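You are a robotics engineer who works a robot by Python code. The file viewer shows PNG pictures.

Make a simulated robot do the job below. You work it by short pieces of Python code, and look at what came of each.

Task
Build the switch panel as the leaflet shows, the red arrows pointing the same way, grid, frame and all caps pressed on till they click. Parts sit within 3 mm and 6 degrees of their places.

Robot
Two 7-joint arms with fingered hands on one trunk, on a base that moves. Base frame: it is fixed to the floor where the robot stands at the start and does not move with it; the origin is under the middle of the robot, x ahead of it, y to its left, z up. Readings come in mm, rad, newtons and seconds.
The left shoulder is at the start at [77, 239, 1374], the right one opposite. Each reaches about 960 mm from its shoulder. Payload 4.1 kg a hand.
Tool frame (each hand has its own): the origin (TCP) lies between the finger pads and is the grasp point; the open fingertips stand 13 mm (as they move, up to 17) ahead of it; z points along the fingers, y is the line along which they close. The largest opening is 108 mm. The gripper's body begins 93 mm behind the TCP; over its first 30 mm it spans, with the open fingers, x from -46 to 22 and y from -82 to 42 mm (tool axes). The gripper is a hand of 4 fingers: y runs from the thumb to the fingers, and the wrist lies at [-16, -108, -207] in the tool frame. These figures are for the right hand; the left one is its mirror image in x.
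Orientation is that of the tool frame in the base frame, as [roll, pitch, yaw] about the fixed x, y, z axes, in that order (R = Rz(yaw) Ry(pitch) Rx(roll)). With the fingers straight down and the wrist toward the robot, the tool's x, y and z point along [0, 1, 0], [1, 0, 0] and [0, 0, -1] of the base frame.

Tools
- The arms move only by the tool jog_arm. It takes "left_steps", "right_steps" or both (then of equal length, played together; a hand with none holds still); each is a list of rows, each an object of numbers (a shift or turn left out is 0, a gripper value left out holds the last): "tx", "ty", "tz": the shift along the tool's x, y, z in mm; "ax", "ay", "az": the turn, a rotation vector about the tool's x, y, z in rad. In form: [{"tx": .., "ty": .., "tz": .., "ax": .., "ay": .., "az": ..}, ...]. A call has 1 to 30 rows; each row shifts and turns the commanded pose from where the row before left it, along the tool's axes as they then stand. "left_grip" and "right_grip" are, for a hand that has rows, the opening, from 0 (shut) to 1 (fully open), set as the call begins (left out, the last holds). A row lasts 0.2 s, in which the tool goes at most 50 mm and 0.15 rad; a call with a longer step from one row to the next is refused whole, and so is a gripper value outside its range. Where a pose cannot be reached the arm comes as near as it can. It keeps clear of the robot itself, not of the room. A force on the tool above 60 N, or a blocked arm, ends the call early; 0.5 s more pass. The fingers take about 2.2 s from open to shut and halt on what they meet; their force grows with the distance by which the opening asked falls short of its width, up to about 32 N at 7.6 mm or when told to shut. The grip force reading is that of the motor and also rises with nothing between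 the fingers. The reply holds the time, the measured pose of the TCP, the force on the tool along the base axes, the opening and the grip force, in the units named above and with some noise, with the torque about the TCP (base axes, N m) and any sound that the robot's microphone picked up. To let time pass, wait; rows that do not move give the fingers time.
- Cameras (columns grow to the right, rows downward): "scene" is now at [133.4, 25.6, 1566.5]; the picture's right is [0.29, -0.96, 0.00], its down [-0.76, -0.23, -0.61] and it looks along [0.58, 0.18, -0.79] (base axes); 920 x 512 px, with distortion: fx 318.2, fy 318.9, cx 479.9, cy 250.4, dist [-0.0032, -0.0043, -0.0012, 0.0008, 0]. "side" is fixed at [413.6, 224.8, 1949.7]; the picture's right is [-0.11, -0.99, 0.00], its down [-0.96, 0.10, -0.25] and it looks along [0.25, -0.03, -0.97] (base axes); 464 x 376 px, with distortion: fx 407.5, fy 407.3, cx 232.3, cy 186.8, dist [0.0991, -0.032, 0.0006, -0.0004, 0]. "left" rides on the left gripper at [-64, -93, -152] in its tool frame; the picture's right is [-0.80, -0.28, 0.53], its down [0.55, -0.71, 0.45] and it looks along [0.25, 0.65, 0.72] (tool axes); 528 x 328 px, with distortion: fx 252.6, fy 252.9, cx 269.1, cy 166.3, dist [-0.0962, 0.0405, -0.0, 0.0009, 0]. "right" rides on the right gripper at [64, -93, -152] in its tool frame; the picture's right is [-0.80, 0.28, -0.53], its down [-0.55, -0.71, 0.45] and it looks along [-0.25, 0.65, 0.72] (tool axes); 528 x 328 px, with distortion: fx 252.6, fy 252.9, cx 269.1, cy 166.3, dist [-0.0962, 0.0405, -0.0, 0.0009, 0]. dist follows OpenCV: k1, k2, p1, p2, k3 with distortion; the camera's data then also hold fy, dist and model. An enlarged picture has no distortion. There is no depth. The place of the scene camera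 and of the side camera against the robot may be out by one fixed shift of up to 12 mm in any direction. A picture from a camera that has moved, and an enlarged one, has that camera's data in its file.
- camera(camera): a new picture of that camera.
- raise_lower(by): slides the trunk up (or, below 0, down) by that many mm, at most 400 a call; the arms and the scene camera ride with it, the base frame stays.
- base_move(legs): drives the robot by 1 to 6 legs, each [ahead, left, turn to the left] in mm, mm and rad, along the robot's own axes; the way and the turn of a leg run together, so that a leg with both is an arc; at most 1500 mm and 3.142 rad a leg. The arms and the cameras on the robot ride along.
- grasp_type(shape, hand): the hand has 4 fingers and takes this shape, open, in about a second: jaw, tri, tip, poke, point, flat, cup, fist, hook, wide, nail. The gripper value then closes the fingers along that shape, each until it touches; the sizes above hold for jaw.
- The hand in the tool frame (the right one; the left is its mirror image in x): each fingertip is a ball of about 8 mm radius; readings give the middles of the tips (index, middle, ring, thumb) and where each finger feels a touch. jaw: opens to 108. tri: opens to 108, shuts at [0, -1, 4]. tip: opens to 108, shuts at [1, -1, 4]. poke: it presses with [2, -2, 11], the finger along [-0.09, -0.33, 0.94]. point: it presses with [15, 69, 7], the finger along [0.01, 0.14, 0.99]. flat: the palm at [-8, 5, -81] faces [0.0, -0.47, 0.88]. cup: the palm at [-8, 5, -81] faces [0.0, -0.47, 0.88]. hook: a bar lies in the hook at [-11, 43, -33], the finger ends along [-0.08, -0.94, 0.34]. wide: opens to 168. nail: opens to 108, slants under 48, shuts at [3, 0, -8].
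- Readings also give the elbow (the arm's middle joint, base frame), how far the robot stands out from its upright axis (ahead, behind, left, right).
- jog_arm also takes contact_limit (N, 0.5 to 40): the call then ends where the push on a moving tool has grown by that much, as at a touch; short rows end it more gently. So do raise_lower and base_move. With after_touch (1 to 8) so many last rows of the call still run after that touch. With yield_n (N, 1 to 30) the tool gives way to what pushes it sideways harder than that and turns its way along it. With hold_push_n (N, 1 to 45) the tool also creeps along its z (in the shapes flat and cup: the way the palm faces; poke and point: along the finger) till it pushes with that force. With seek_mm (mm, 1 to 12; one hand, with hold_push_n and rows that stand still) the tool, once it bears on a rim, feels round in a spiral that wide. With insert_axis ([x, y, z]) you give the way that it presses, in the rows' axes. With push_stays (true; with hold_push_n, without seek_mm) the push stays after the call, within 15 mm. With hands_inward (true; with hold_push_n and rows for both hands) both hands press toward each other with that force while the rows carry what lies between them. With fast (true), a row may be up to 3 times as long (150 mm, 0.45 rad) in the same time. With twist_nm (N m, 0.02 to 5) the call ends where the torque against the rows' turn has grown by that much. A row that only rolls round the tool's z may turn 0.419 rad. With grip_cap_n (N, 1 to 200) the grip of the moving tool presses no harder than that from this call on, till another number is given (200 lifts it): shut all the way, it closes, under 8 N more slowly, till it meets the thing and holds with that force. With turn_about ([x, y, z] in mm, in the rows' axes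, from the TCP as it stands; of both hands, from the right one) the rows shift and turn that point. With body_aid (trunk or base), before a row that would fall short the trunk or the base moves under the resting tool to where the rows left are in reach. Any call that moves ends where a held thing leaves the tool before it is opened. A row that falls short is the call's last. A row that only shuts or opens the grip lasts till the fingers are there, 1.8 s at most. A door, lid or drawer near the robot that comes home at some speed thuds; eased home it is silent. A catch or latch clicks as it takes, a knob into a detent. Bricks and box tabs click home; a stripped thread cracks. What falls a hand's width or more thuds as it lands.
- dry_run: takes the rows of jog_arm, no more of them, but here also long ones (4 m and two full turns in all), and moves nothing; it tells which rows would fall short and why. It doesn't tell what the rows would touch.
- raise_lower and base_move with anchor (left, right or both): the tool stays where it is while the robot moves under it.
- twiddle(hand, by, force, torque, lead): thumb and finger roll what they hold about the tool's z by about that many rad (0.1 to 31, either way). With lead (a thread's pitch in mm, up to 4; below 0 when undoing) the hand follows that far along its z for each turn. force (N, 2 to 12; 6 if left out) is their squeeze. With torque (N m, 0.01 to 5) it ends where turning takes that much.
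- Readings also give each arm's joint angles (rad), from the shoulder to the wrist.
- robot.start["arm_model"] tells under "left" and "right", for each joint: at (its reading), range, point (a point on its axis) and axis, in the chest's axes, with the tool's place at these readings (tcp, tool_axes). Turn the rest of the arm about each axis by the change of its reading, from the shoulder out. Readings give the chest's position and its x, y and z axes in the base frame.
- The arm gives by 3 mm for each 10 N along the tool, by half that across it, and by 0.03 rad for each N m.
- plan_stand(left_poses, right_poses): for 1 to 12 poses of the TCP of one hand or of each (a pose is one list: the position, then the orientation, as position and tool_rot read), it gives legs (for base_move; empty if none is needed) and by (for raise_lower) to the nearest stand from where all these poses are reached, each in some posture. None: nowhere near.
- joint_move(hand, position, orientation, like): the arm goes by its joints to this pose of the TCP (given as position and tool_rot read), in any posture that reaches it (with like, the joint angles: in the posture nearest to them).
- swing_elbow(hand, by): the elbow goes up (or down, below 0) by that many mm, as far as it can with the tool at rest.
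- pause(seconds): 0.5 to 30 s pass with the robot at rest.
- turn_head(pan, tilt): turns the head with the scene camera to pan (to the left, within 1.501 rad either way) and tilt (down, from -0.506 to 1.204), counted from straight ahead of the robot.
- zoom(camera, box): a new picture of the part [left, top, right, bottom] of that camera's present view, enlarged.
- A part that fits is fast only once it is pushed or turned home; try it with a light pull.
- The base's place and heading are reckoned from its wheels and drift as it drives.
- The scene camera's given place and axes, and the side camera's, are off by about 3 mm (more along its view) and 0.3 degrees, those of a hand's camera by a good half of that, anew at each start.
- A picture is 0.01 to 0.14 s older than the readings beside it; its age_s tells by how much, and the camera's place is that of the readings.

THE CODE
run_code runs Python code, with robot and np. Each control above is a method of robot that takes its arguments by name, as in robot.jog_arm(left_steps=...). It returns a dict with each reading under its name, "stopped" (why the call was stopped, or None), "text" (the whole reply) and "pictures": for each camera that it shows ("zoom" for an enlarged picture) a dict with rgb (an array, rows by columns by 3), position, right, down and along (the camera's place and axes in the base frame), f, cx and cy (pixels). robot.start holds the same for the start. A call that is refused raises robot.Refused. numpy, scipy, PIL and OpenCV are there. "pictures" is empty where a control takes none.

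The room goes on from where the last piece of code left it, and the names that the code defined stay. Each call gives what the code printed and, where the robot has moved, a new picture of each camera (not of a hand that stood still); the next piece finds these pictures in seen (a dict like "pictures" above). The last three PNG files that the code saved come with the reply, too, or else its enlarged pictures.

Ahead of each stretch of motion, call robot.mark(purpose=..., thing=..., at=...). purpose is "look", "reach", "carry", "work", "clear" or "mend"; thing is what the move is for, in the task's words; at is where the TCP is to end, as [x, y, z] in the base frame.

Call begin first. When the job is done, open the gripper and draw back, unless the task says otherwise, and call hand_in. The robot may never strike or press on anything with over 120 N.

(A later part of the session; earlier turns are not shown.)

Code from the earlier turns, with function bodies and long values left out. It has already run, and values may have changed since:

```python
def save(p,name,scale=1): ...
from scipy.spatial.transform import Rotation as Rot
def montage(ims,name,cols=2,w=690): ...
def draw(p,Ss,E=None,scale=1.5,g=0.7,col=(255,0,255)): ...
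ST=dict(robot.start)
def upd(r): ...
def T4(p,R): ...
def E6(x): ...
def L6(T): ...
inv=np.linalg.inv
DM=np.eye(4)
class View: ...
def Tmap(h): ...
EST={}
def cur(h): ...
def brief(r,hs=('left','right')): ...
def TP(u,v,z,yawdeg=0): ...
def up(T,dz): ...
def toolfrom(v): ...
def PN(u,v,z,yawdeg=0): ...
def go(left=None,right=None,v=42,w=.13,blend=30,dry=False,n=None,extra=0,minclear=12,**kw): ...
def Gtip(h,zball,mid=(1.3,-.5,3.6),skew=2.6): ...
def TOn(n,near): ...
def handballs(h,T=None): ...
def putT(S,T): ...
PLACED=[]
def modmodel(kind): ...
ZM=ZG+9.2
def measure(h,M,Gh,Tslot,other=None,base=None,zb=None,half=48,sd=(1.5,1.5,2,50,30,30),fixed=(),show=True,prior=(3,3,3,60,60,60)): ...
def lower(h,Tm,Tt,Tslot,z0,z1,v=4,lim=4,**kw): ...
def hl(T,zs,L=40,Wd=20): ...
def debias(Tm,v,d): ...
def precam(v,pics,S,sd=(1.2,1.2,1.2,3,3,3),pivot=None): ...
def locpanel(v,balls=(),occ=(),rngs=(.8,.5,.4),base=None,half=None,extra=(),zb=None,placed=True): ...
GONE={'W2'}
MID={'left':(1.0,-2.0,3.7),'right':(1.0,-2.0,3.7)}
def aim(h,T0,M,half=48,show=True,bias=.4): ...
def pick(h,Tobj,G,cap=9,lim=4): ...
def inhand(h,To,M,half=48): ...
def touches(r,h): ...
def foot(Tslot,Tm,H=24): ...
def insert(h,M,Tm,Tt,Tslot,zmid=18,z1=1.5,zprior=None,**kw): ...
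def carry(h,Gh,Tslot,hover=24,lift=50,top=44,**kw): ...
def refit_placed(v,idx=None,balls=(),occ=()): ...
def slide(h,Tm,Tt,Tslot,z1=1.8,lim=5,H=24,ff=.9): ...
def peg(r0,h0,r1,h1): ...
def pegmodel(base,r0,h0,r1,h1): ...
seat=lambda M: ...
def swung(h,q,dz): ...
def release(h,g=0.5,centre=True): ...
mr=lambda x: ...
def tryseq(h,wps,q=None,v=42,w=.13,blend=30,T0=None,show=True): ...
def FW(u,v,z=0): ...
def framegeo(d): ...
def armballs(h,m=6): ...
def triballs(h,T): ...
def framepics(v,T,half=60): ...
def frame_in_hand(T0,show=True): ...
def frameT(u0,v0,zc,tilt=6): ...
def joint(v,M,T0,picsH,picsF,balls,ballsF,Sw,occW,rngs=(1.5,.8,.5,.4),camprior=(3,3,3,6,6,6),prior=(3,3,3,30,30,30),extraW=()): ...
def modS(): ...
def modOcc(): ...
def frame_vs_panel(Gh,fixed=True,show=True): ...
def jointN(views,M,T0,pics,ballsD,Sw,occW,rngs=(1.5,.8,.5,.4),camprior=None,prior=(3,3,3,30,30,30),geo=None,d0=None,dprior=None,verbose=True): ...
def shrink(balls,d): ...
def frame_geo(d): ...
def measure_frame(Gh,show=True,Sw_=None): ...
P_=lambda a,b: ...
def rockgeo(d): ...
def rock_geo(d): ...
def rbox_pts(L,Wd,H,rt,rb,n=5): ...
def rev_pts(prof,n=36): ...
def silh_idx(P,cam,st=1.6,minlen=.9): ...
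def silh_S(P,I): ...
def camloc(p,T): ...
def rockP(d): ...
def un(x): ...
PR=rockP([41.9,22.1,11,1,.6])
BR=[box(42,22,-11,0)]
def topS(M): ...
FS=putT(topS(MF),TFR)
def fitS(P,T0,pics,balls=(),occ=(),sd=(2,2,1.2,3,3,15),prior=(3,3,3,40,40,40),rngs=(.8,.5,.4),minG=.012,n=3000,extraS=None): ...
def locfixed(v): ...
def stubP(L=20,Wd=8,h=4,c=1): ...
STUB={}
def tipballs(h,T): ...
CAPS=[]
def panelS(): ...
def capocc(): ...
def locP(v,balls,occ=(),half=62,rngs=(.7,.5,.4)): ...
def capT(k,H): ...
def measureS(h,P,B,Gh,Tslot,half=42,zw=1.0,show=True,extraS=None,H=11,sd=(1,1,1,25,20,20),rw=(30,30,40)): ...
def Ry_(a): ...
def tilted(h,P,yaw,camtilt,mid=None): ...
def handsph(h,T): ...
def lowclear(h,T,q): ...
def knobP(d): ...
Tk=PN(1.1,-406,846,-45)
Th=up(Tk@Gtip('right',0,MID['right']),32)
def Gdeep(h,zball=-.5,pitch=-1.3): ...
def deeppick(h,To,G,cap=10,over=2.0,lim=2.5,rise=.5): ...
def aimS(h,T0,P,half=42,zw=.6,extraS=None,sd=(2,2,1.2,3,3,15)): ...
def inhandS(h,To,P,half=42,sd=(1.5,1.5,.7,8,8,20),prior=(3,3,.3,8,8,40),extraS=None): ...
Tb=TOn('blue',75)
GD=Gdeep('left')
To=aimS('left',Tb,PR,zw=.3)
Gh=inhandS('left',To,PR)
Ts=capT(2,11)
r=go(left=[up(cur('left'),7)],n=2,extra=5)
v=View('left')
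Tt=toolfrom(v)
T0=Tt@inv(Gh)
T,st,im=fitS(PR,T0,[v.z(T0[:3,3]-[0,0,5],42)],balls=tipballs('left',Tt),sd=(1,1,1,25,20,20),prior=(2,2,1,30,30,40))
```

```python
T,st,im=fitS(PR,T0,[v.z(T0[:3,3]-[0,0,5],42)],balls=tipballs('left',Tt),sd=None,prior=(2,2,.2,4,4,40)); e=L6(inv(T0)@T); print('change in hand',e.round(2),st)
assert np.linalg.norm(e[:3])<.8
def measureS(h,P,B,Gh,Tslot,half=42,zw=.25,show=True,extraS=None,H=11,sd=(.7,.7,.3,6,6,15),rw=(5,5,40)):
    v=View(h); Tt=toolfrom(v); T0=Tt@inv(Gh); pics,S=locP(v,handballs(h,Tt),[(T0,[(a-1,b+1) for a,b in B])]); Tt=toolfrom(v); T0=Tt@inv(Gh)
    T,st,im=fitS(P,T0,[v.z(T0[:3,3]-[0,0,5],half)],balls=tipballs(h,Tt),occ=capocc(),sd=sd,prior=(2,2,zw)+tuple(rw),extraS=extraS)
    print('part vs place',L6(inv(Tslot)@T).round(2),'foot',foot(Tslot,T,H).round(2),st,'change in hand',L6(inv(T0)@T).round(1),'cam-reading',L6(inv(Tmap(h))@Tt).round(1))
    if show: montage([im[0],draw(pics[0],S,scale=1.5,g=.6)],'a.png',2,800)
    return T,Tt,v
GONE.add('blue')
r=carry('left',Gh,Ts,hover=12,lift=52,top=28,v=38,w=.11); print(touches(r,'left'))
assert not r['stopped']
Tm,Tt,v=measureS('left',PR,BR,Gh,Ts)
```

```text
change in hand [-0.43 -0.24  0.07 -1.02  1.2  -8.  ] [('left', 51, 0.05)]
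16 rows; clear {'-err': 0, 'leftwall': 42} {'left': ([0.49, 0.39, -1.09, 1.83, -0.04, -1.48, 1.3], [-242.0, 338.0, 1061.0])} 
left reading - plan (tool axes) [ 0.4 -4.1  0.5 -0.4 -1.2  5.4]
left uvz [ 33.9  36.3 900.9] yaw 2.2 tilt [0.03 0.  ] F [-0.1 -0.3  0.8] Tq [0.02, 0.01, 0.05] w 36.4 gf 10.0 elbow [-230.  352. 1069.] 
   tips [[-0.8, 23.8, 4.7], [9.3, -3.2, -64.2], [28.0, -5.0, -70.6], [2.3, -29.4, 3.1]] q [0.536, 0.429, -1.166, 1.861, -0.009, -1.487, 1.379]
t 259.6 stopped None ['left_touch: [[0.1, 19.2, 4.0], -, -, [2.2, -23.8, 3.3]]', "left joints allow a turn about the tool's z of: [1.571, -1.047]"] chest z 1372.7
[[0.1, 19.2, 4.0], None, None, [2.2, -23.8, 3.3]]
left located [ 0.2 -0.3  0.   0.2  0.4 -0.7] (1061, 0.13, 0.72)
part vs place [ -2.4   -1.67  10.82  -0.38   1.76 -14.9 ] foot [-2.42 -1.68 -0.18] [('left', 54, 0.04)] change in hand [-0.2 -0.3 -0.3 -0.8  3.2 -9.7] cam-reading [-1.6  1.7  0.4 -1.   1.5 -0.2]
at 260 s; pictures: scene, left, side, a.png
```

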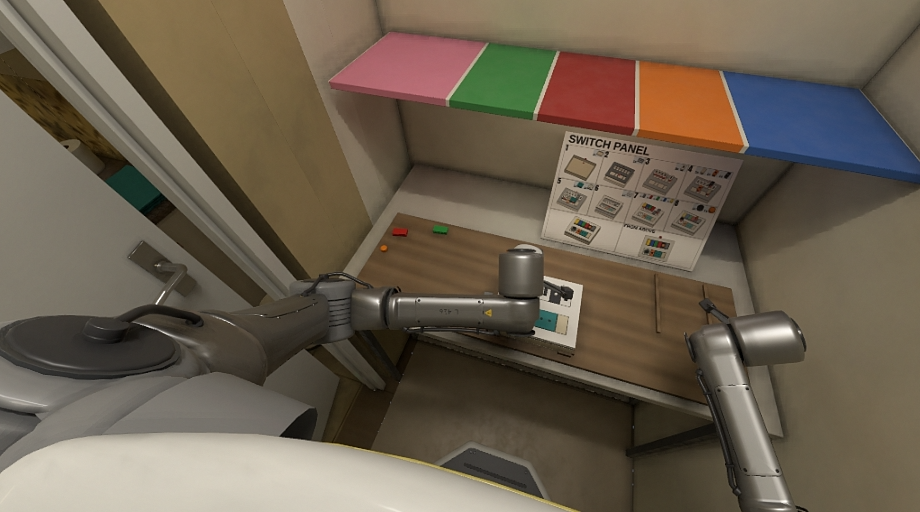

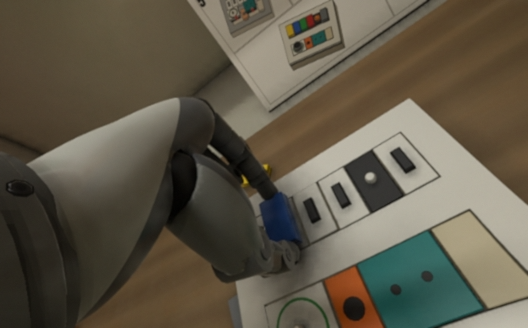

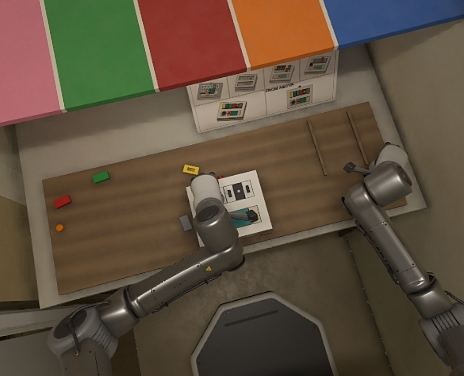

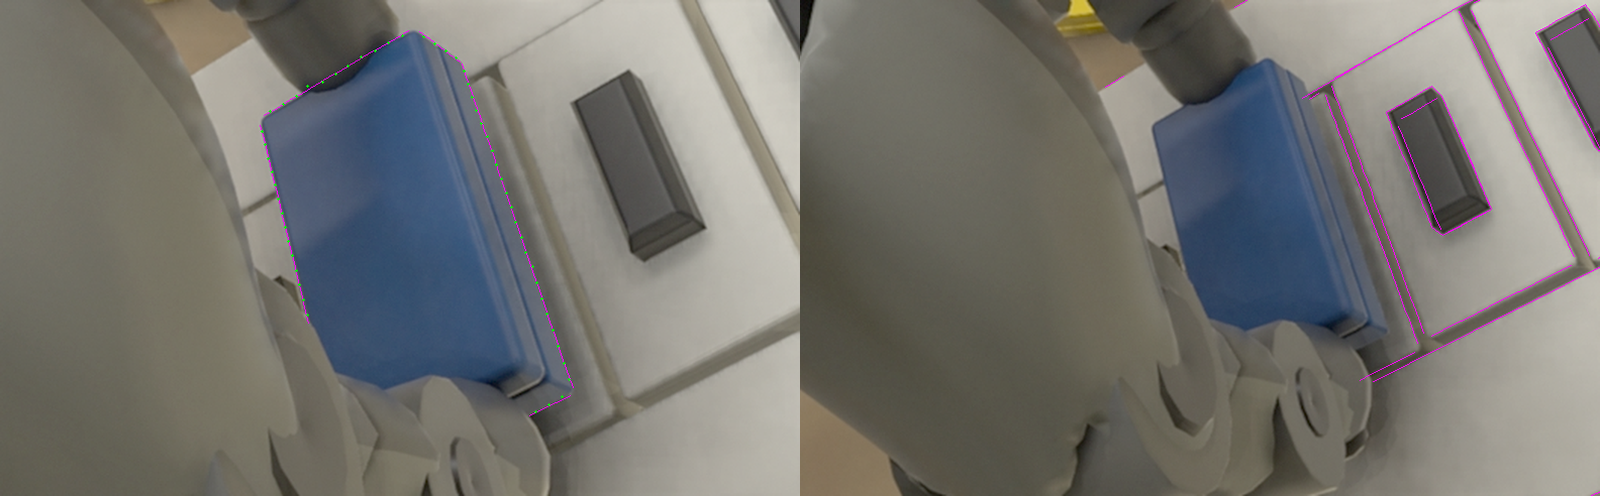

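```python
def panelS():
    S=[FS]
    for i,(T,M) in enumerate(PLACED):
        s=M['S']; z=s[:,:,2]; m=(z.min(1)>-.3)&(z.max(1)<.3)
        if i<6: c=np.abs(s.mean(1)); m&=~((c[:,0]<12)&(c[:,1]<6))
        if i==9: m&=np.linalg.norm(s.mean(1)[:,:2],axis=1)>6
        S.append(putT(s[m],T))
    return np.concatenate(S)
def toline(h,P,B,Tm,Tt,Ts,z=6.8,**kw):
    Gh=inv(Tm)@Tt; EST[h]=Tt.copy(); r=go(**{h:[up(Ts@Gh,z)]},v=4,w=.02,extra=1)
    return measureS(h,P,B,Gh,Ts,**kw)
Tm,Tt,v=toline('left',PR,BR,Tm,Tt,Ts)
```

```text
left reading - plan (tool axes) [ 1.9 -1.7 -1.4  4.8 -0.9  4.1]
left uvz [ 36.3  38.2 897.9] yaw 2.8 tilt [0.03 0.  ] F [ 0.4 -0.7 -0.9] Tq [0.01, 0.02, 0.02] w 36.4 gf 9.6 elbow [-233.  353. 1074.] 
   tips [[-0.8, 23.8, 4.7], [9.3, -3.2, -64.2], [28.0, -5.0, -70.6], [2.3, -29.4, 3.1]] q [0.534, 0.428, -1.162, 1.847, -0.01, -1.485, 1.384]
t 260.7 stopped None ['left_touch: [[-0.2, 19.0, 3.7], -, -, [1.9, -22.9, 3.5]]', "left joints allow a turn about the tool's z of: [1.571, -1.047]"] chest z 1372.7
left located [ 0.7 -1.7 -0.1  1.  -1.1 -0.7] (935, 0.13, 0.81)
part vs place [ 0.46  0.8   7.86 -0.86  5.64 -1.88] foot [ 0.39  0.79 -3.14] [('left', 53, 0.04)] change in hand [ 0.1  0.1 -0.1 -1.   2.  -0. ] cam-reading [-1.2  2.1  0.3 -1.1  1.2 -2.2]
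at 261 s; pictures: scene, side, a.png
```

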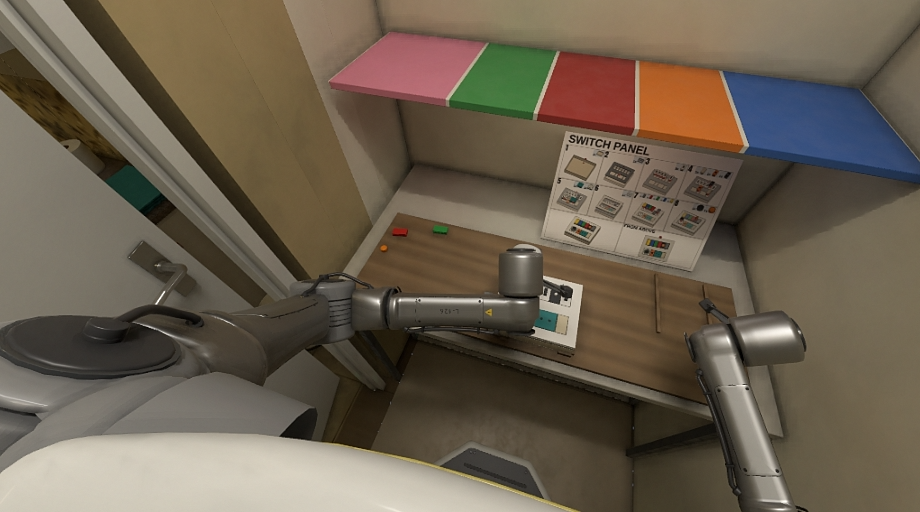

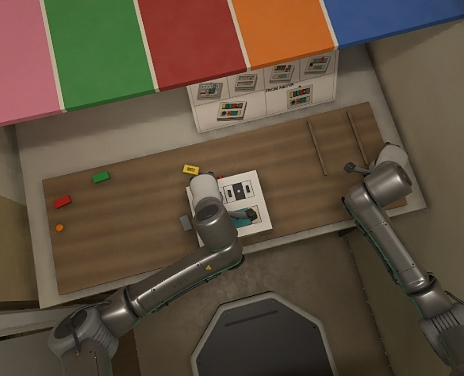

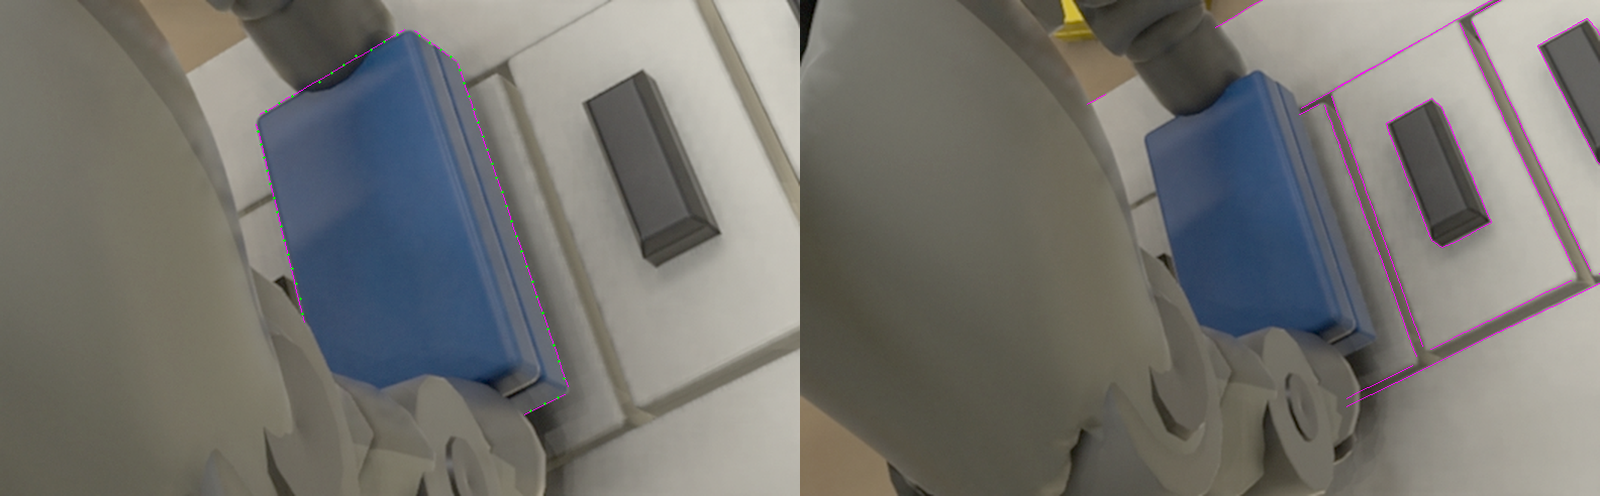

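```python
Gh=inv(Tm)@Tt
r=slide('left',Tm,Tt,Ts,z1=0.3,lim=4,H=11,ff=.6); print(touches(r,'left'))
Tm,Tt,v=measureS('left',PR,BR,Gh,Ts,sd=(.7,.7,.5,20,15,15),rw=(15,10,40))
```

```text
left reading - plan (tool axes) [ 0.2 -1.7 -1.   1.1 -1.2  2.2]
left uvz [ 37.   36.4 891.1] yaw 2.8 tilt [0.03 0.  ] F [0.  0.3 2.7] Tq [-0.03, 0.0, 0.02] w 37.1 gf 9.9 elbow [-231.  349. 1071.] 
   tips [[-0.8, 23.8, 4.7], [9.3, -3.2, -64.2], [28.0, -5.0, -70.6], [2.3, -29.4, 3.1]] q [0.529, 0.422, -1.168, 1.827, -0.019, -1.47, 1.388]
t 262.0 stopped None ['left_touch: [[0.0, 19.3, 4.4], -, -, [1.6, -23.5, 3.8]]', "left joints allow a turn about the tool's z of: [1.571, -1.047]", 'heard: snap'] chest z 1372.8
went down 6.8 of 7.6
[[0.0, 19.3, 4.4], None, None, [1.6, -23.5, 3.8]]
left located [ 0.6  0.3  0.1  1.3 -2.8  2.4] (876, 0.13, 0.82)
part vs place [ 0.52 -0.27  1.17  0.8   2.72 -1.76] foot [ 0.49 -0.26 -9.83] [('left', 53, 0.01)] change in hand [ 0.2  0.1 -0.  -1.  -1.3 -0.1] cam-reading [-0.5  1.3  0.1 -2.9  3.7 -2.4]
at 262 s; pictures: scene, left, side, a.png
```

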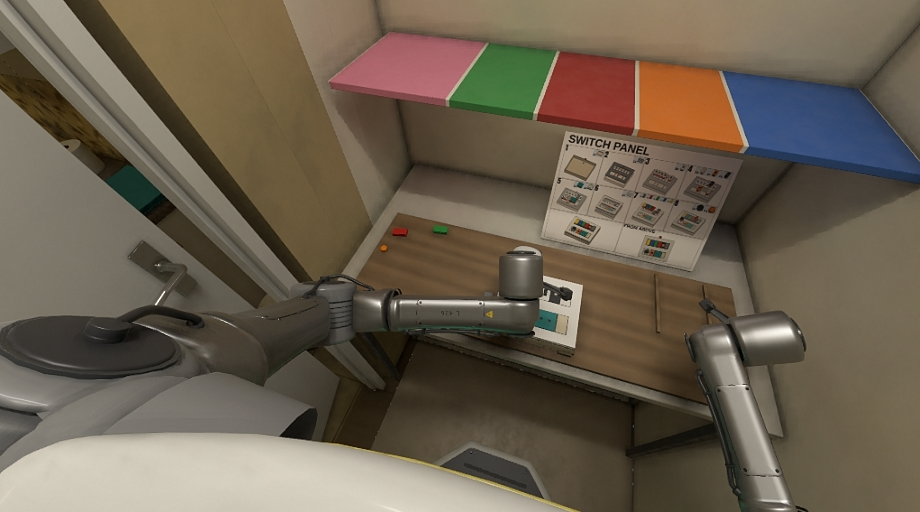

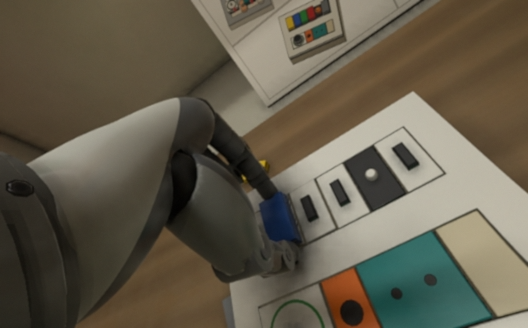

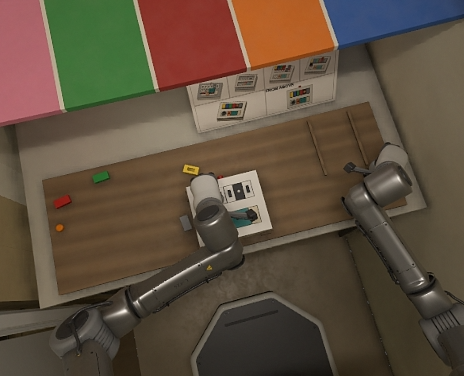

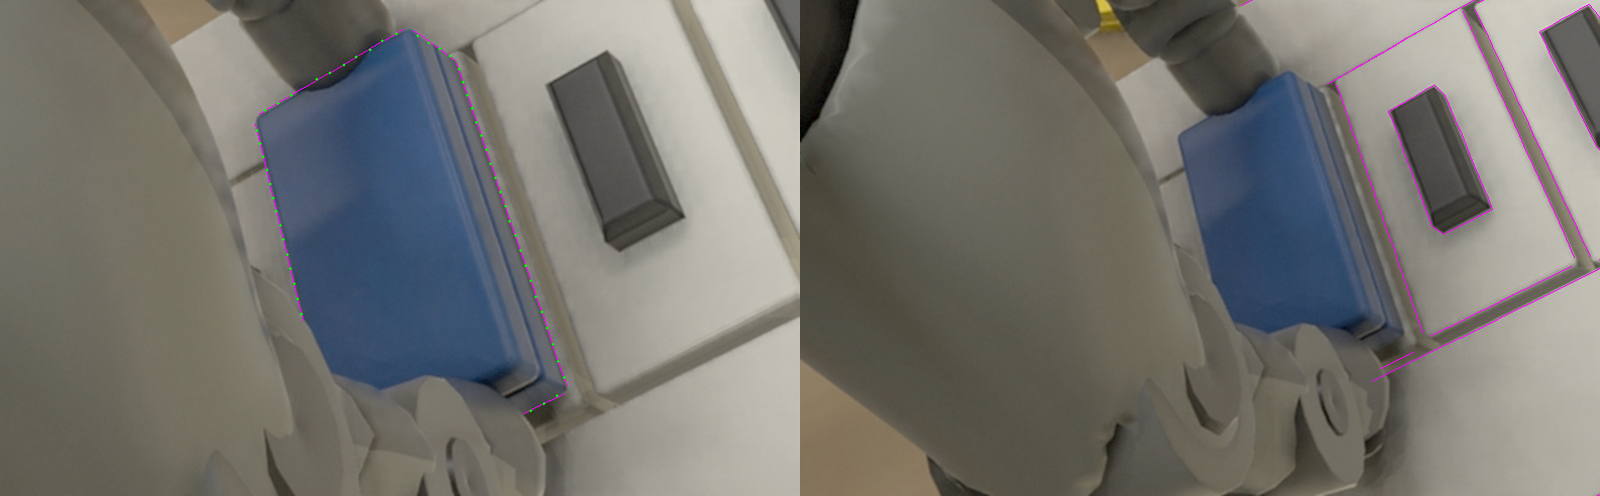

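```python
def meanF(r,h):
    l=[l for l in r['text'].split('\n') if l.startswith(h+'_mean force')]
    return np.array(eval(l[0].split(':',1)[1])) if l else np.array(r[h+'_wrist_force'])
def heard(r): return [l for l in r['text'].split('\n') if l.startswith('heard')]
def dz(h,steps,still=2,**kw):
    r=upd(robot.jog_arm(**{h+'_steps':[{'tz':s} for s in steps]+[{'tz':0}]*still},**kw)); EST.pop(h,None)
    print('z %.1f'%Tmap(h)[2,3],'F',meanF(r,h),'w',r[h+'_gripper_width'],touches(r,h),heard(r),r['stopped']); return r
robot.mark(purpose='work',thing='blue rocker',at=list(ST['left_position']))
r=dz('left',[1,1],still=2)
r=dz('left',[-2,-2,-1],still=3)
Tm,Tt,v=measureS('left',PR,BR,Gh,Ts,sd=(.7,.7,1,20,15,15),rw=(15,10,40),zw=.5)
```

```text
z 890.6 F [ 0.39 -0.71  6.29] w 37.4 [[-0.8, 18.9, 4.2], None, None, [2.2, -24.4, 4.5]] [] None
z 892.6 F [-0.45 -1.03 -2.08] w 35.9 [[0.4, 19.2, 3.1], None, None, [2.1, -22.6, 3.3]] [] None
left located [ 2.1  0.   1.3  2.3 -1.8  1.8] (897, 0.13, 0.79)
part vs place [  0.5    0.09   1.6  -12.2    8.32   0.42] foot [ 0.41 -0.05 -9.4 ] [('left', 52, 0.02)] change in hand [ -0.3   0.1  -0.7 -12.9   3.8   2.7] cam-reading [-1.4  2.1  0.5 -2.3  2.7 -1.8]
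at 265 s; pictures: scene, side, a.png
```

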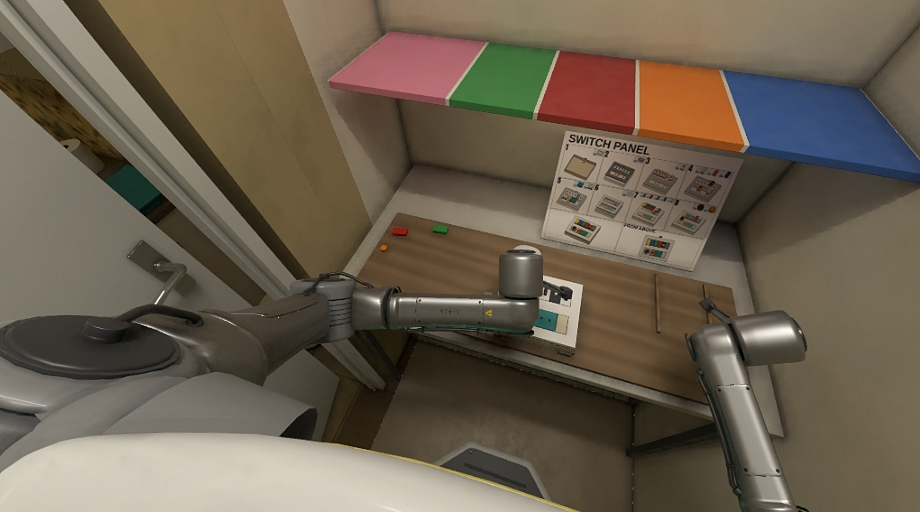

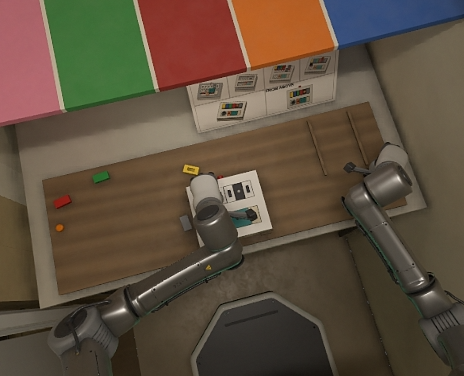

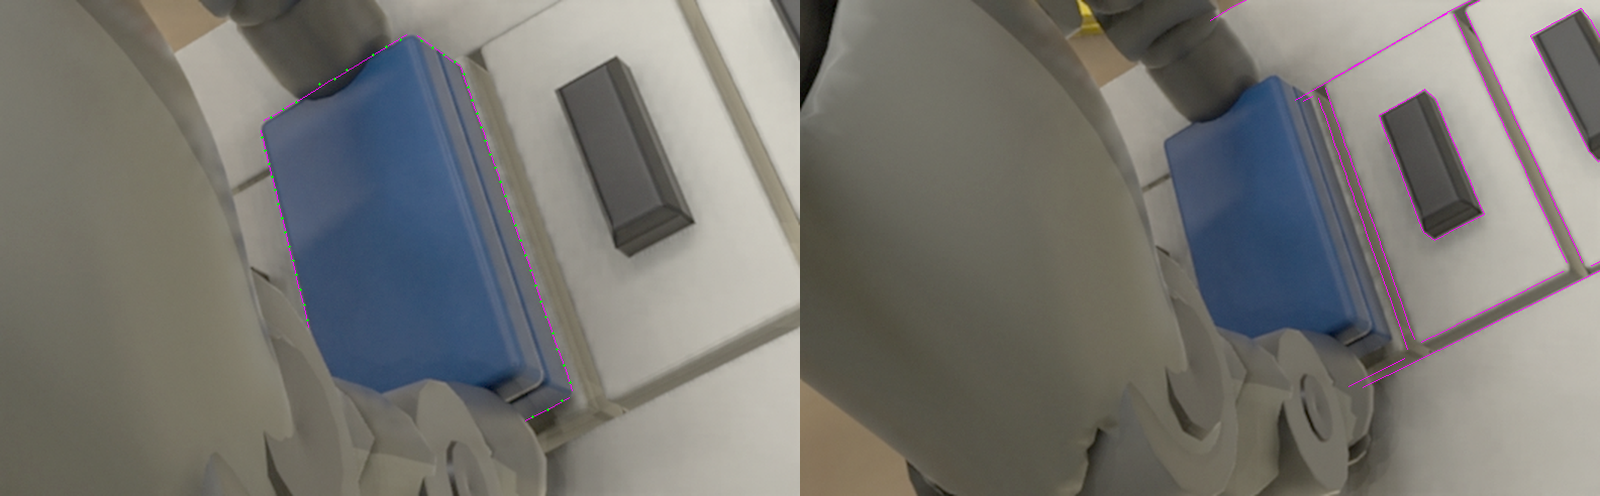

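```python
def leave(h,name,Tnext,nextname,hover=30,g=.5,lift=26,via=None,**kw):
    robot.mark(purpose='clear',thing=name,at=list((DM@up(cur(h),lift))[:3,3]))
    r=release(h,g); T0=cur(h); Th=up(Tnext,hover)
    robot.mark(purpose='reach',thing=nextname,at=list((DM@Tnext)[:3,3]))
    top=max(18,T0[2,3]+lift-8-Th[2,3])
    return go(**{h:[up(T0,lift)]+(via or [])+[up(Th,top),Th]},blend=[14]+[40]*len(via or [])+[20],extra=1,**kw)
CAPS.append((capT(2,11.5),PR,BR))
Tg=TOn('green',97); T0=cur('left'); Th=up(Tg@GD,30)
rd=go(left=[up(T0,26),up(Th,32),Th,Tg@GD],blend=[14,20,1],dry=True); print(rd['text'][:300])
r=leave('left','blue rocker',Tg@GD,'green rocker')
To=aimS('left',Tg,PR,zw=.3)
```

```text
17 rows; clear {'-err': 0, 'shelf': 46} {'left': ([0.8, 0.2, -0.54, 0.66, 0.03, -1.66, 2.14], [-142.0, 252.0, 1127.0])} 
every row is in reach
left fingertips at the last pose, as now bent (base frame): [[758.0, 583.0, 842.0], [758.0, 554.0, 910.0], [740.0, 547.0, 917.0], [772.0, 533.0, 842.0]]
left uvz [ 34.6  37.4 894.1] yaw 2.8 tilt [0.03 0.  ] F [-1.3  0.4  0.2] Tq [-0.03, -0.03, -0.01] w 55.0 gf 0.1 elbow [-229.  354. 1072.] 
   tips [[0.1, 35.4, 4.7], [9.4, -4.2, -50.0], [27.1, -7.9, -61.0], [2.9, -35.5, 3.6]] q [0.536, 0.433, -1.173, 1.848, -0.01, -1.484, 1.396]
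t 267.1 stopped None ["left joints allow a turn about the tool's z of: [1.571, -1.047]"] chest z 1371.2
16 rows; clear {'-err': 0, 'shelf': 43} {'left': ([0.78, 0.23, -0.51, 0.8, 0.01, -1.76, 2.11], [-146.0, 266.0, 1124.0])} 
left reading - plan (tool axes) [ 1.2  0.8 -2.1  2.3 -0.6 -1.6]
left uvz [180.7 323.9 877.3] yaw 99.3 tilt [-0.    0.02] F [-0.2 -0.1  0. ] Tq [0.03, -0.02, -0.01] w 55.0 gf 0.1 elbow [-146.  284. 1123.] 
   tips [[0.1, 35.4, 4.7], [9.4, -4.2, -50.0], [27.1, -7.9, -61.0], [2.9, -35.5, 3.6]] q [0.763, 0.269, -0.586, 0.871, 0.093, -1.799, 2.15]
t 270.9 stopped None ["left joints allow a turn about the tool's z of: [2.443, -0.349]"] chest z 1373.3
seen - map [ 0.39  0.87  0.28  0.05 -0.8  -2.84] [('left', 66, 0.04)] cam-reading [-1.  -0.1 -0.6  1.2  0.7 -2.2]
at 271 s; pictures: scene, left, side, c.png
```

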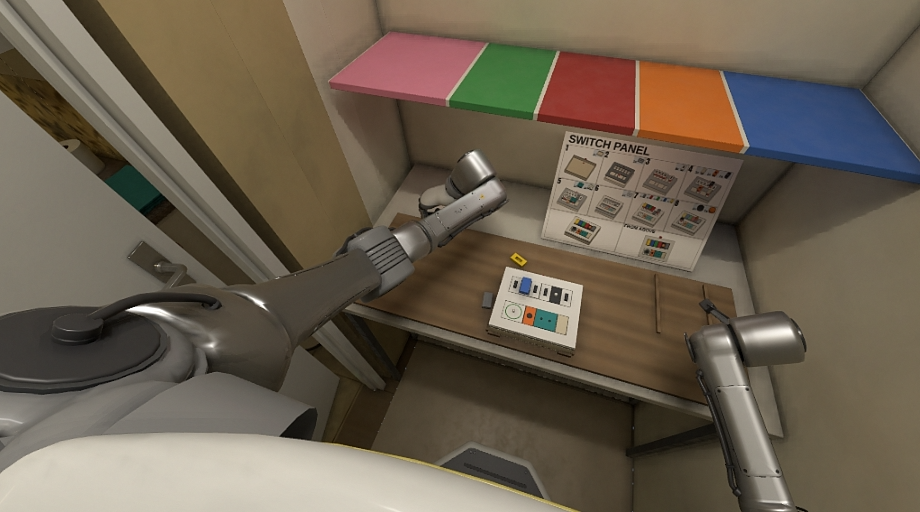

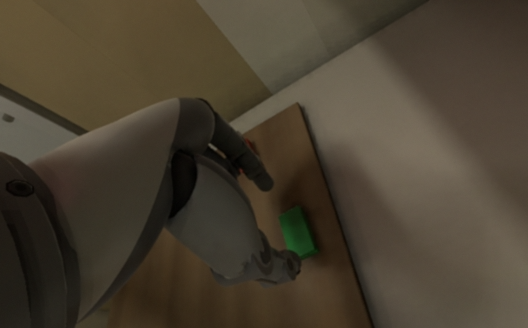

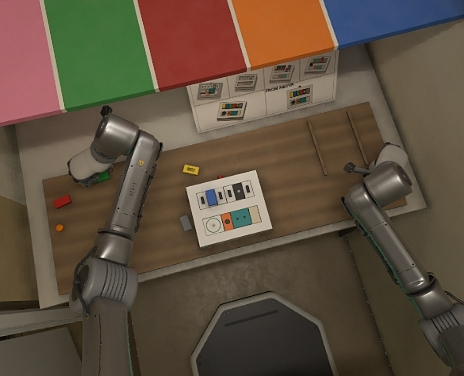

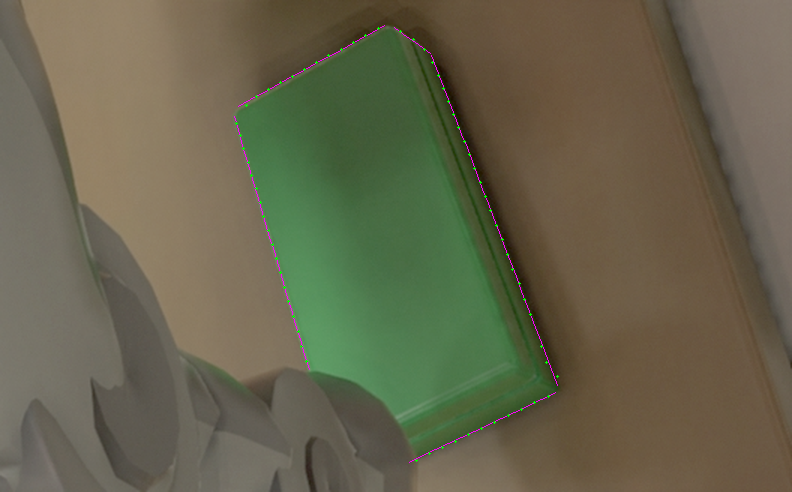

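```python
def check_cap(k,P,H,half=50):
    vs=View('scene'); vd=View('side'); b=locfixed(vs); locfixed(vd); T0=capT(k,H)
    T,st,im=fitS(P,T0,[vs.z(T0[:3,3],half),vd.z(T0[:3,3],half)],balls=b,sd=(.5,.5,1,5,5,8),prior=(3,3,3,8,8,40),occ=[(T_,B_) for T_,P_,B_ in CAPS if np.linalg.norm(T_[:3,3]-T0[:3,3])>8]); print(k,'cap vs place',L6(inv(T0)@T).round(2),st); return T,im
T,im=check_cap(2,PR,11); montage(im,'a.png',2,700)
r=deeppick('left',To,GD)
Gh=inhandS('left',To,PR)
```

```text
scene [-0.4  0.4 -1.3  0.2 -0.1 -1.1] (587, 0.05, 0.98)
side [-0.7  1.1 -1.   1.3  0.2 -1.7] (520, 0.05, 0.99)
2 cap vs place [ 0.68 -0.56  0.55  9.07 -9.25 -1.86] [('scene', 71, 0.05), ('side', 76, 0.04)]
left uvz [181.4 324.1 846.9] yaw 99.3 tilt [-0.01  0.03] F [ 0.2 -0.   0.4] Tq [-0.05, 0.0, 0.0] w 54.9 gf 0.0 elbow [-147.  269. 1126.] 
   tips [[0.1, 35.4, 4.7], [9.4, -4.2, -50.0], [27.1, -7.9, -61.0], [2.9, -35.5, 3.6]] q [0.782, 0.234, -0.614, 0.73, 0.098, -1.696, 2.169]
t 273.1 stopped stopped in row 7 (left hand): the force on the tool changed by as much as was asked; the commanded pose now lies on the row's line, as far along as the tool got ['left_touch: [-, -, -, [0.1, -40.2, 13.2]]', "left joints allow a turn about the tool's z of: [2.269, -0.175]", "stopped in row 7 (left hand): the force on the tool changed by as much as was asked; the commanded pose now lies on the row's line, as far along as the tool got"] chest z 1373.3
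touched 846.9 [None, None, None, [0.1, -40.2, 13.2]]
left uvz [181.2 324.6 847.4] yaw 99.3 tilt [-0.01  0.03] F [-0.   0.4 -0.2] Tq [-0.01, 0.01, 0.01] w 37.8 gf 10.1 elbow [-145.  268. 1128.] 
   tips [[-0.4, 23.2, 4.1], [8.6, -4.3, -56.8], [26.8, -6.2, -66.7], [2.1, -30.2, 3.4]] q [0.782, 0.234, -0.614, 0.73, 0.098, -1.698, 2.169]
t 274.8 stopped None ['left_touch: [[-0.5, 18.5, 4.2], -, -, [1.9, -23.5, 3.2]]', "left joints allow a turn about the tool's z of: [2.269, -0.175]"] chest z 1373.3
moved by the grip [-0.6 -0.7 -0.3  3.2 -6.4  2.7] part in tool [ 2.57 -2.58  5.32] [('left', 51, 0.04)]
at 275 s; pictures: scene, left, side, a.png, b.png
```

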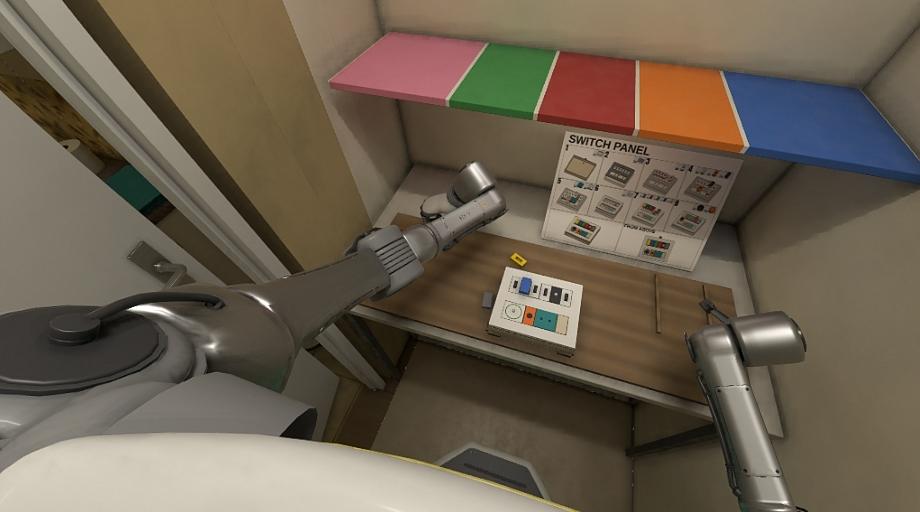

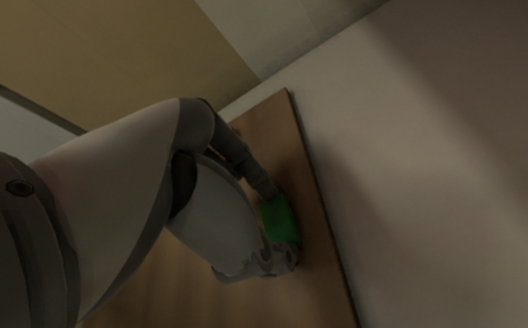

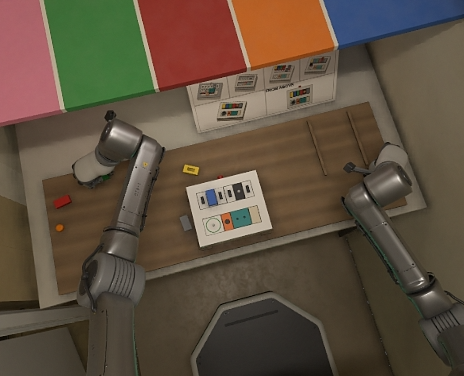

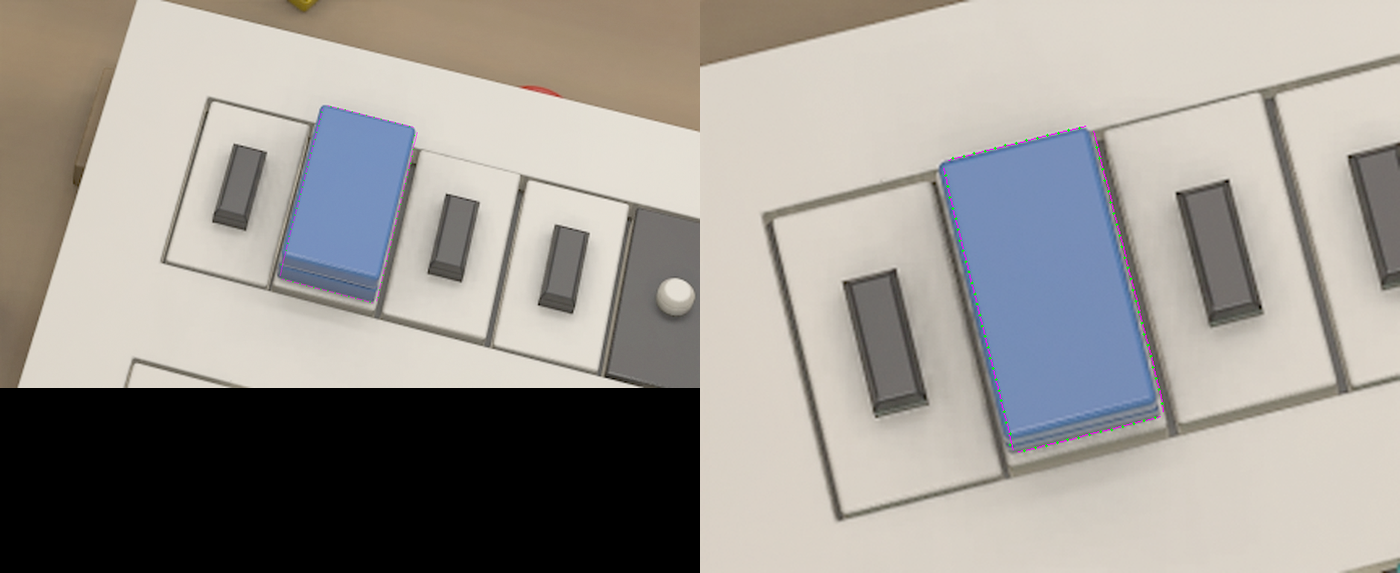

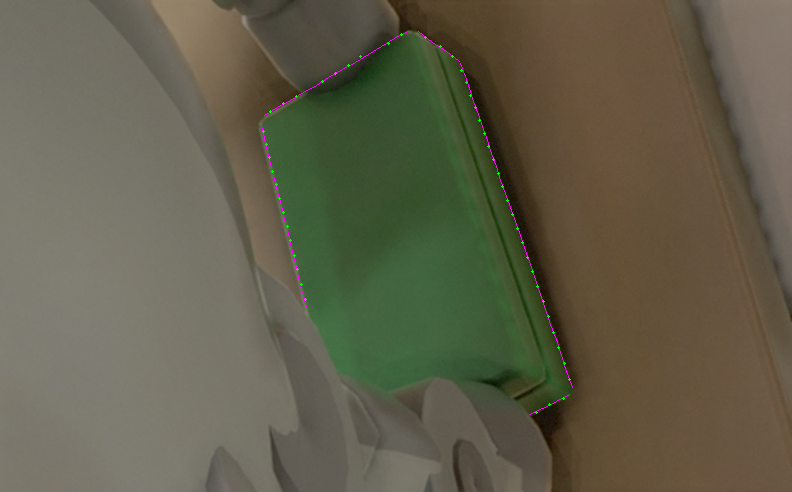

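```python
CAPS[-1]=(T,PR,BR); STUB.pop(2)
PLACED[1]=(T4(np.append(T[:2,3],ZM),PLACED[1][0][:3,:3]),PLACED[1][1])
Ts=capT(3,11.5); GONE.add('green')
robot.mark(purpose='carry',thing='green rocker',at=list((DM@Ts@Gh)[:3,3]))
r=carry('left',Gh,Ts,hover=14,lift=58,top=30,v=38,w=.12); print(touches(r,'left'))
assert not r['stopped']
Tm,Tt,v=measureS('left',PR,BR,Gh,Ts)
assert np.abs(L6(inv(Ts)@Tm)[:2]).max()<5
Tm,Tt,v=toline('left',PR,BR,Tm,Tt,Ts,z=6.8)
```

```text
18 rows; clear {'-err': 0, 'shelf': 48} {'left': ([0.49, 0.31, -1.07, 1.79, -0.06, -1.51, 1.28], [-241.0, 309.0, 1054.0])} 
left reading - plan (tool axes) [ 1.6 -5.4 -0.1 -2.1 -2.1  7.9]
left uvz [ 34.   12.  905.3] yaw 2.3 tilt [ 0.02 -0.  ] F [ 0.6 -0.6 -0.4] Tq [-0.03, -0.02, -0.01] w 35.5 gf 10.8 elbow [-222.  327. 1068.] 
   tips [[-0.4, 23.2, 4.1], [9.1, -1.4, -63.6], [27.1, -5.0, -70.7], [1.7, -29.0, 2.5]] q [0.55, 0.37, -1.168, 1.829, -0.017, -1.517, 1.381]
t 279.0 stopped None ['left_touch: [[0.3, 19.1, 3.8], -, -, [2.0, -23.3, 2.8]]', "left joints allow a turn about the tool's z of: [1.571, -1.047]"] chest z 1374.0
[[0.3, 19.1, 3.8], None, None, [2.0, -23.3, 2.8]]
left located [ 0.5  0.4  0.6  2.7 -2.  -2. ] (879, 0.12, 0.84)
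part vs place [-3.35 -0.74 13.87 -1.99 -3.48  1.28] foot [-3.31 -0.76  2.87] [('left', 52, 0.04)] change in hand [ 0.3 -0.4 -0.1 -1.7  3.1  4.7] cam-reading [-1.8  1.7 -0.1 -4.5  1.4 -4.5]
left reading - plan (tool axes) [-0.6 -2.1  0.2 -0.9 -3.4  1.1]
left uvz [ 37.1  10.2 898.1] yaw 2.4 tilt [ 0.03 -0.  ] F [-0.5 -0.5  1.2] Tq [0.0, 0.0, 0.01] w 35.5 gf 9.7 elbow [-226.  326. 1068.] 
   tips [[-0.4, 23.2, 4.1], [9.1, -1.4, -63.6], [27.1, -5.0, -70.7], [1.7, -29.0, 2.5]] q [0.548, 0.367, -1.169, 1.803, -0.021, -1.494, 1.382]
t 280.1 stopped None ['left_touch: [[0.2, 19.1, 4.1], -, -, [2.0, -23.0, 3.5]]', "left joints allow a turn about the tool's z of: [1.571, -1.047]"] chest z 1373.9
left located [-1.3  0.3 -0.8  2.1 -2.1 -1.7] (890, 0.13, 0.83)
part vs place [-0.25 -0.65  7.44 -5.5  -0.32  1.23] foot [-0.25 -0.71 -3.56] [('left', 50, 0.08)] change in hand [-0.  -0.   0.1 -1.7  2.6 -0.3] cam-reading [ 0.   1.8 -0.7 -1.9 -0.4 -2.7]
at 280 s; pictures: scene, left, side, a.png
```

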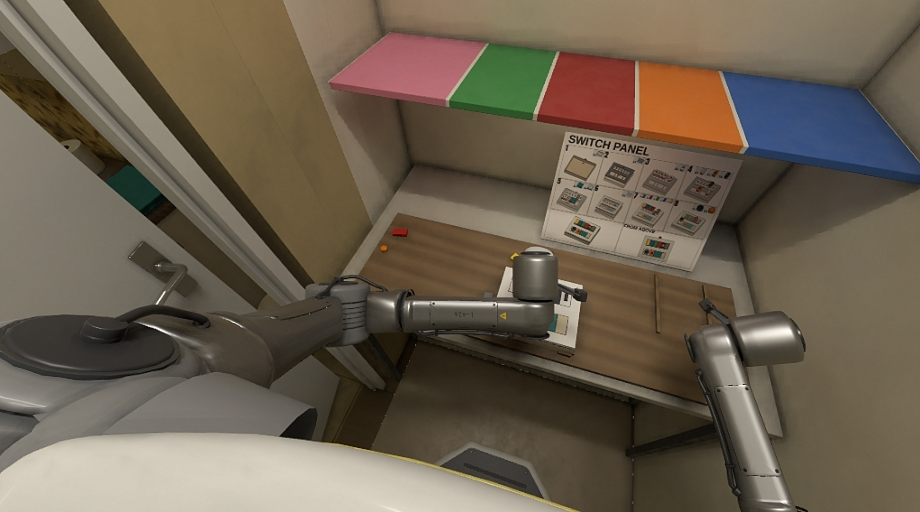

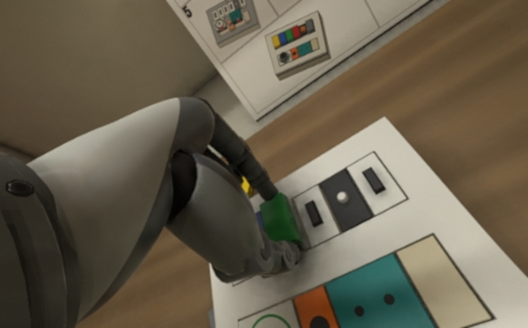

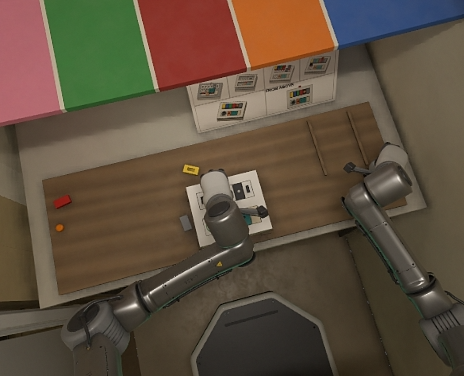

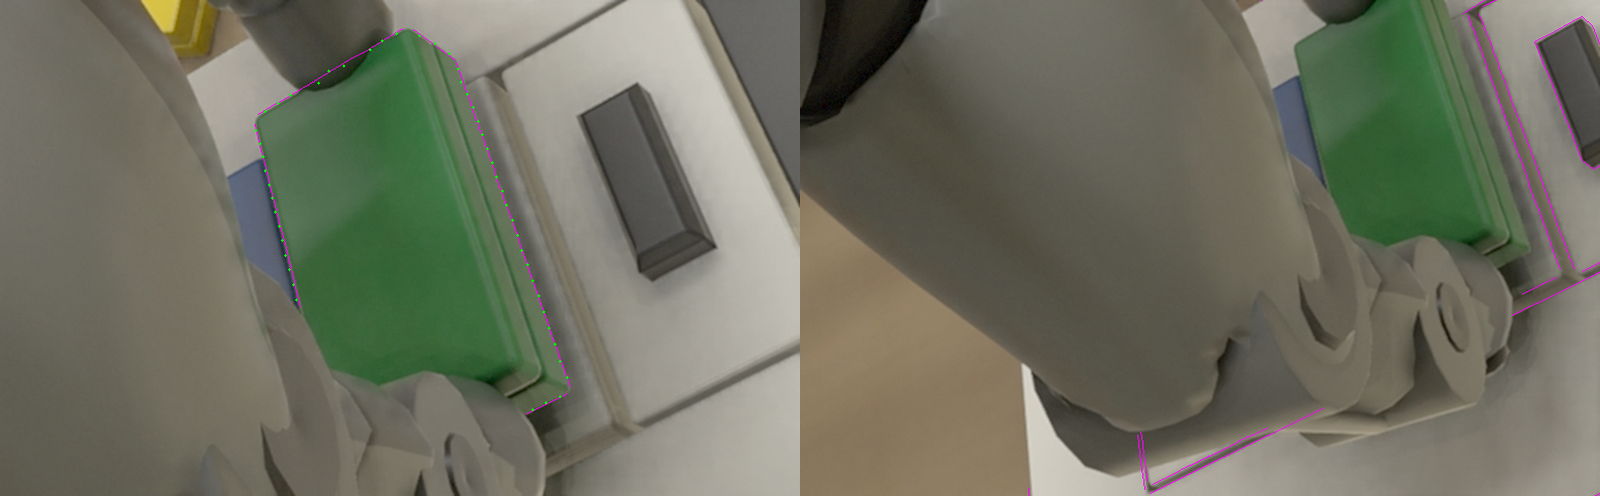

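```python
def presshome(h,name,P,B,Tm,Tt,Ts,H=11,z1=-1.8,lim=7,ff=.4,**kw):
    Gh=inv(Tm)@Tt; robot.mark(purpose='work',thing=name,at=list((DM@Ts@Gh)[:3,3]))
    f=foot(Ts,Tm,H); e=L6(inv(Ts)@Tm); EST[h]=Tt.copy(); Rs=Ts[:3,:3]
    A=Tt.copy(); A[:3,3]+=Rs@[-f[0]+ff*.3,-f[1],-1.2]; Bq=Tt.copy(); Bq[:3,3]+=Rs@[-(f[0]+e[0])/2+ff,-(f[1]+e[1])/2,z1-e[2]]
    z0=Tmap(h)[2,3]; r=go(**{h:[A,Bq]},v=3,blend=.5,contact_limit=lim,extra=1); print('went down',round(z0-Tmap(h)[2,3],1),'of',round(e[2],1),heard(r),touches(r,h)); return r
def pullcheck(h,r):
    F=r[h+'_wrist_force'][2]; d=max(F,0)*.55+1.8
    return dz(h,[-d/2,-d/2],still=3)
Gh=inv(Tm)@Tt
r=presshome('left','green rocker',PR,BR,Tm,Tt,Ts)
if heard(r): r=pullcheck('left',r)
Tm,Tt,v=measureS('left',PR,BR,Gh,Ts,sd=(.7,.7,1,20,15,15),rw=(15,10,40),zw=.5)
```

```text
left reading - plan (tool axes) [-0.  -1.2 -0.8  1.9  0.4  2.7]
left uvz [ 38.3  11.  890.4] yaw 2.4 tilt [ 0.03 -0.  ] F [-1.4 -1.1  4.4] Tq [0.04, 0.06, 0.0] w 35.3 gf 9.8 elbow [-228.  326. 1070.] 
   tips [[-1.4, 22.9, 4.0], [9.1, -1.4, -63.6], [27.1, -5.0, -70.7], [2.4, -30.5, 3.2]] q [0.541, 0.365, -1.171, 1.784, -0.028, -1.473, 1.384]
t 281.6 stopped None ['left_touch: [[-0.3, 17.4, 4.8], -, -, [1.9, -23.7, 3.2]]', "left joints allow a turn about the tool's z of: [1.571, -1.047]", 'heard: snap'] chest z 1373.4
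went down 7.7 of 7.4 ['heard: snap'] [[-0.3, 17.4, 4.8], None, None, [1.9, -23.7, 3.2]]
z 891.6 F [-2.39 -1.19 -1.85] w 35.3 [[0.2, 17.2, 3.8], None, None, [2.5, -24.2, 3.1]] [] None
left located [ 1.   0.4  0.5  1.4 -1.9 -1.6] (850, 0.13, 0.78)
part vs place [ -0.34   0.2    0.69 -13.52   7.05  -1.  ] foot [ -0.42   0.06 -10.31] [('left', 54, 0.04)] change in hand [-0.7 -0.  -0.6 -8.8  6.6 -3.3] cam-reading [-0.5  1.6 -1.  -3.1  0.4 -3.8]
at 283 s; pictures: scene, left, side, a.png
```

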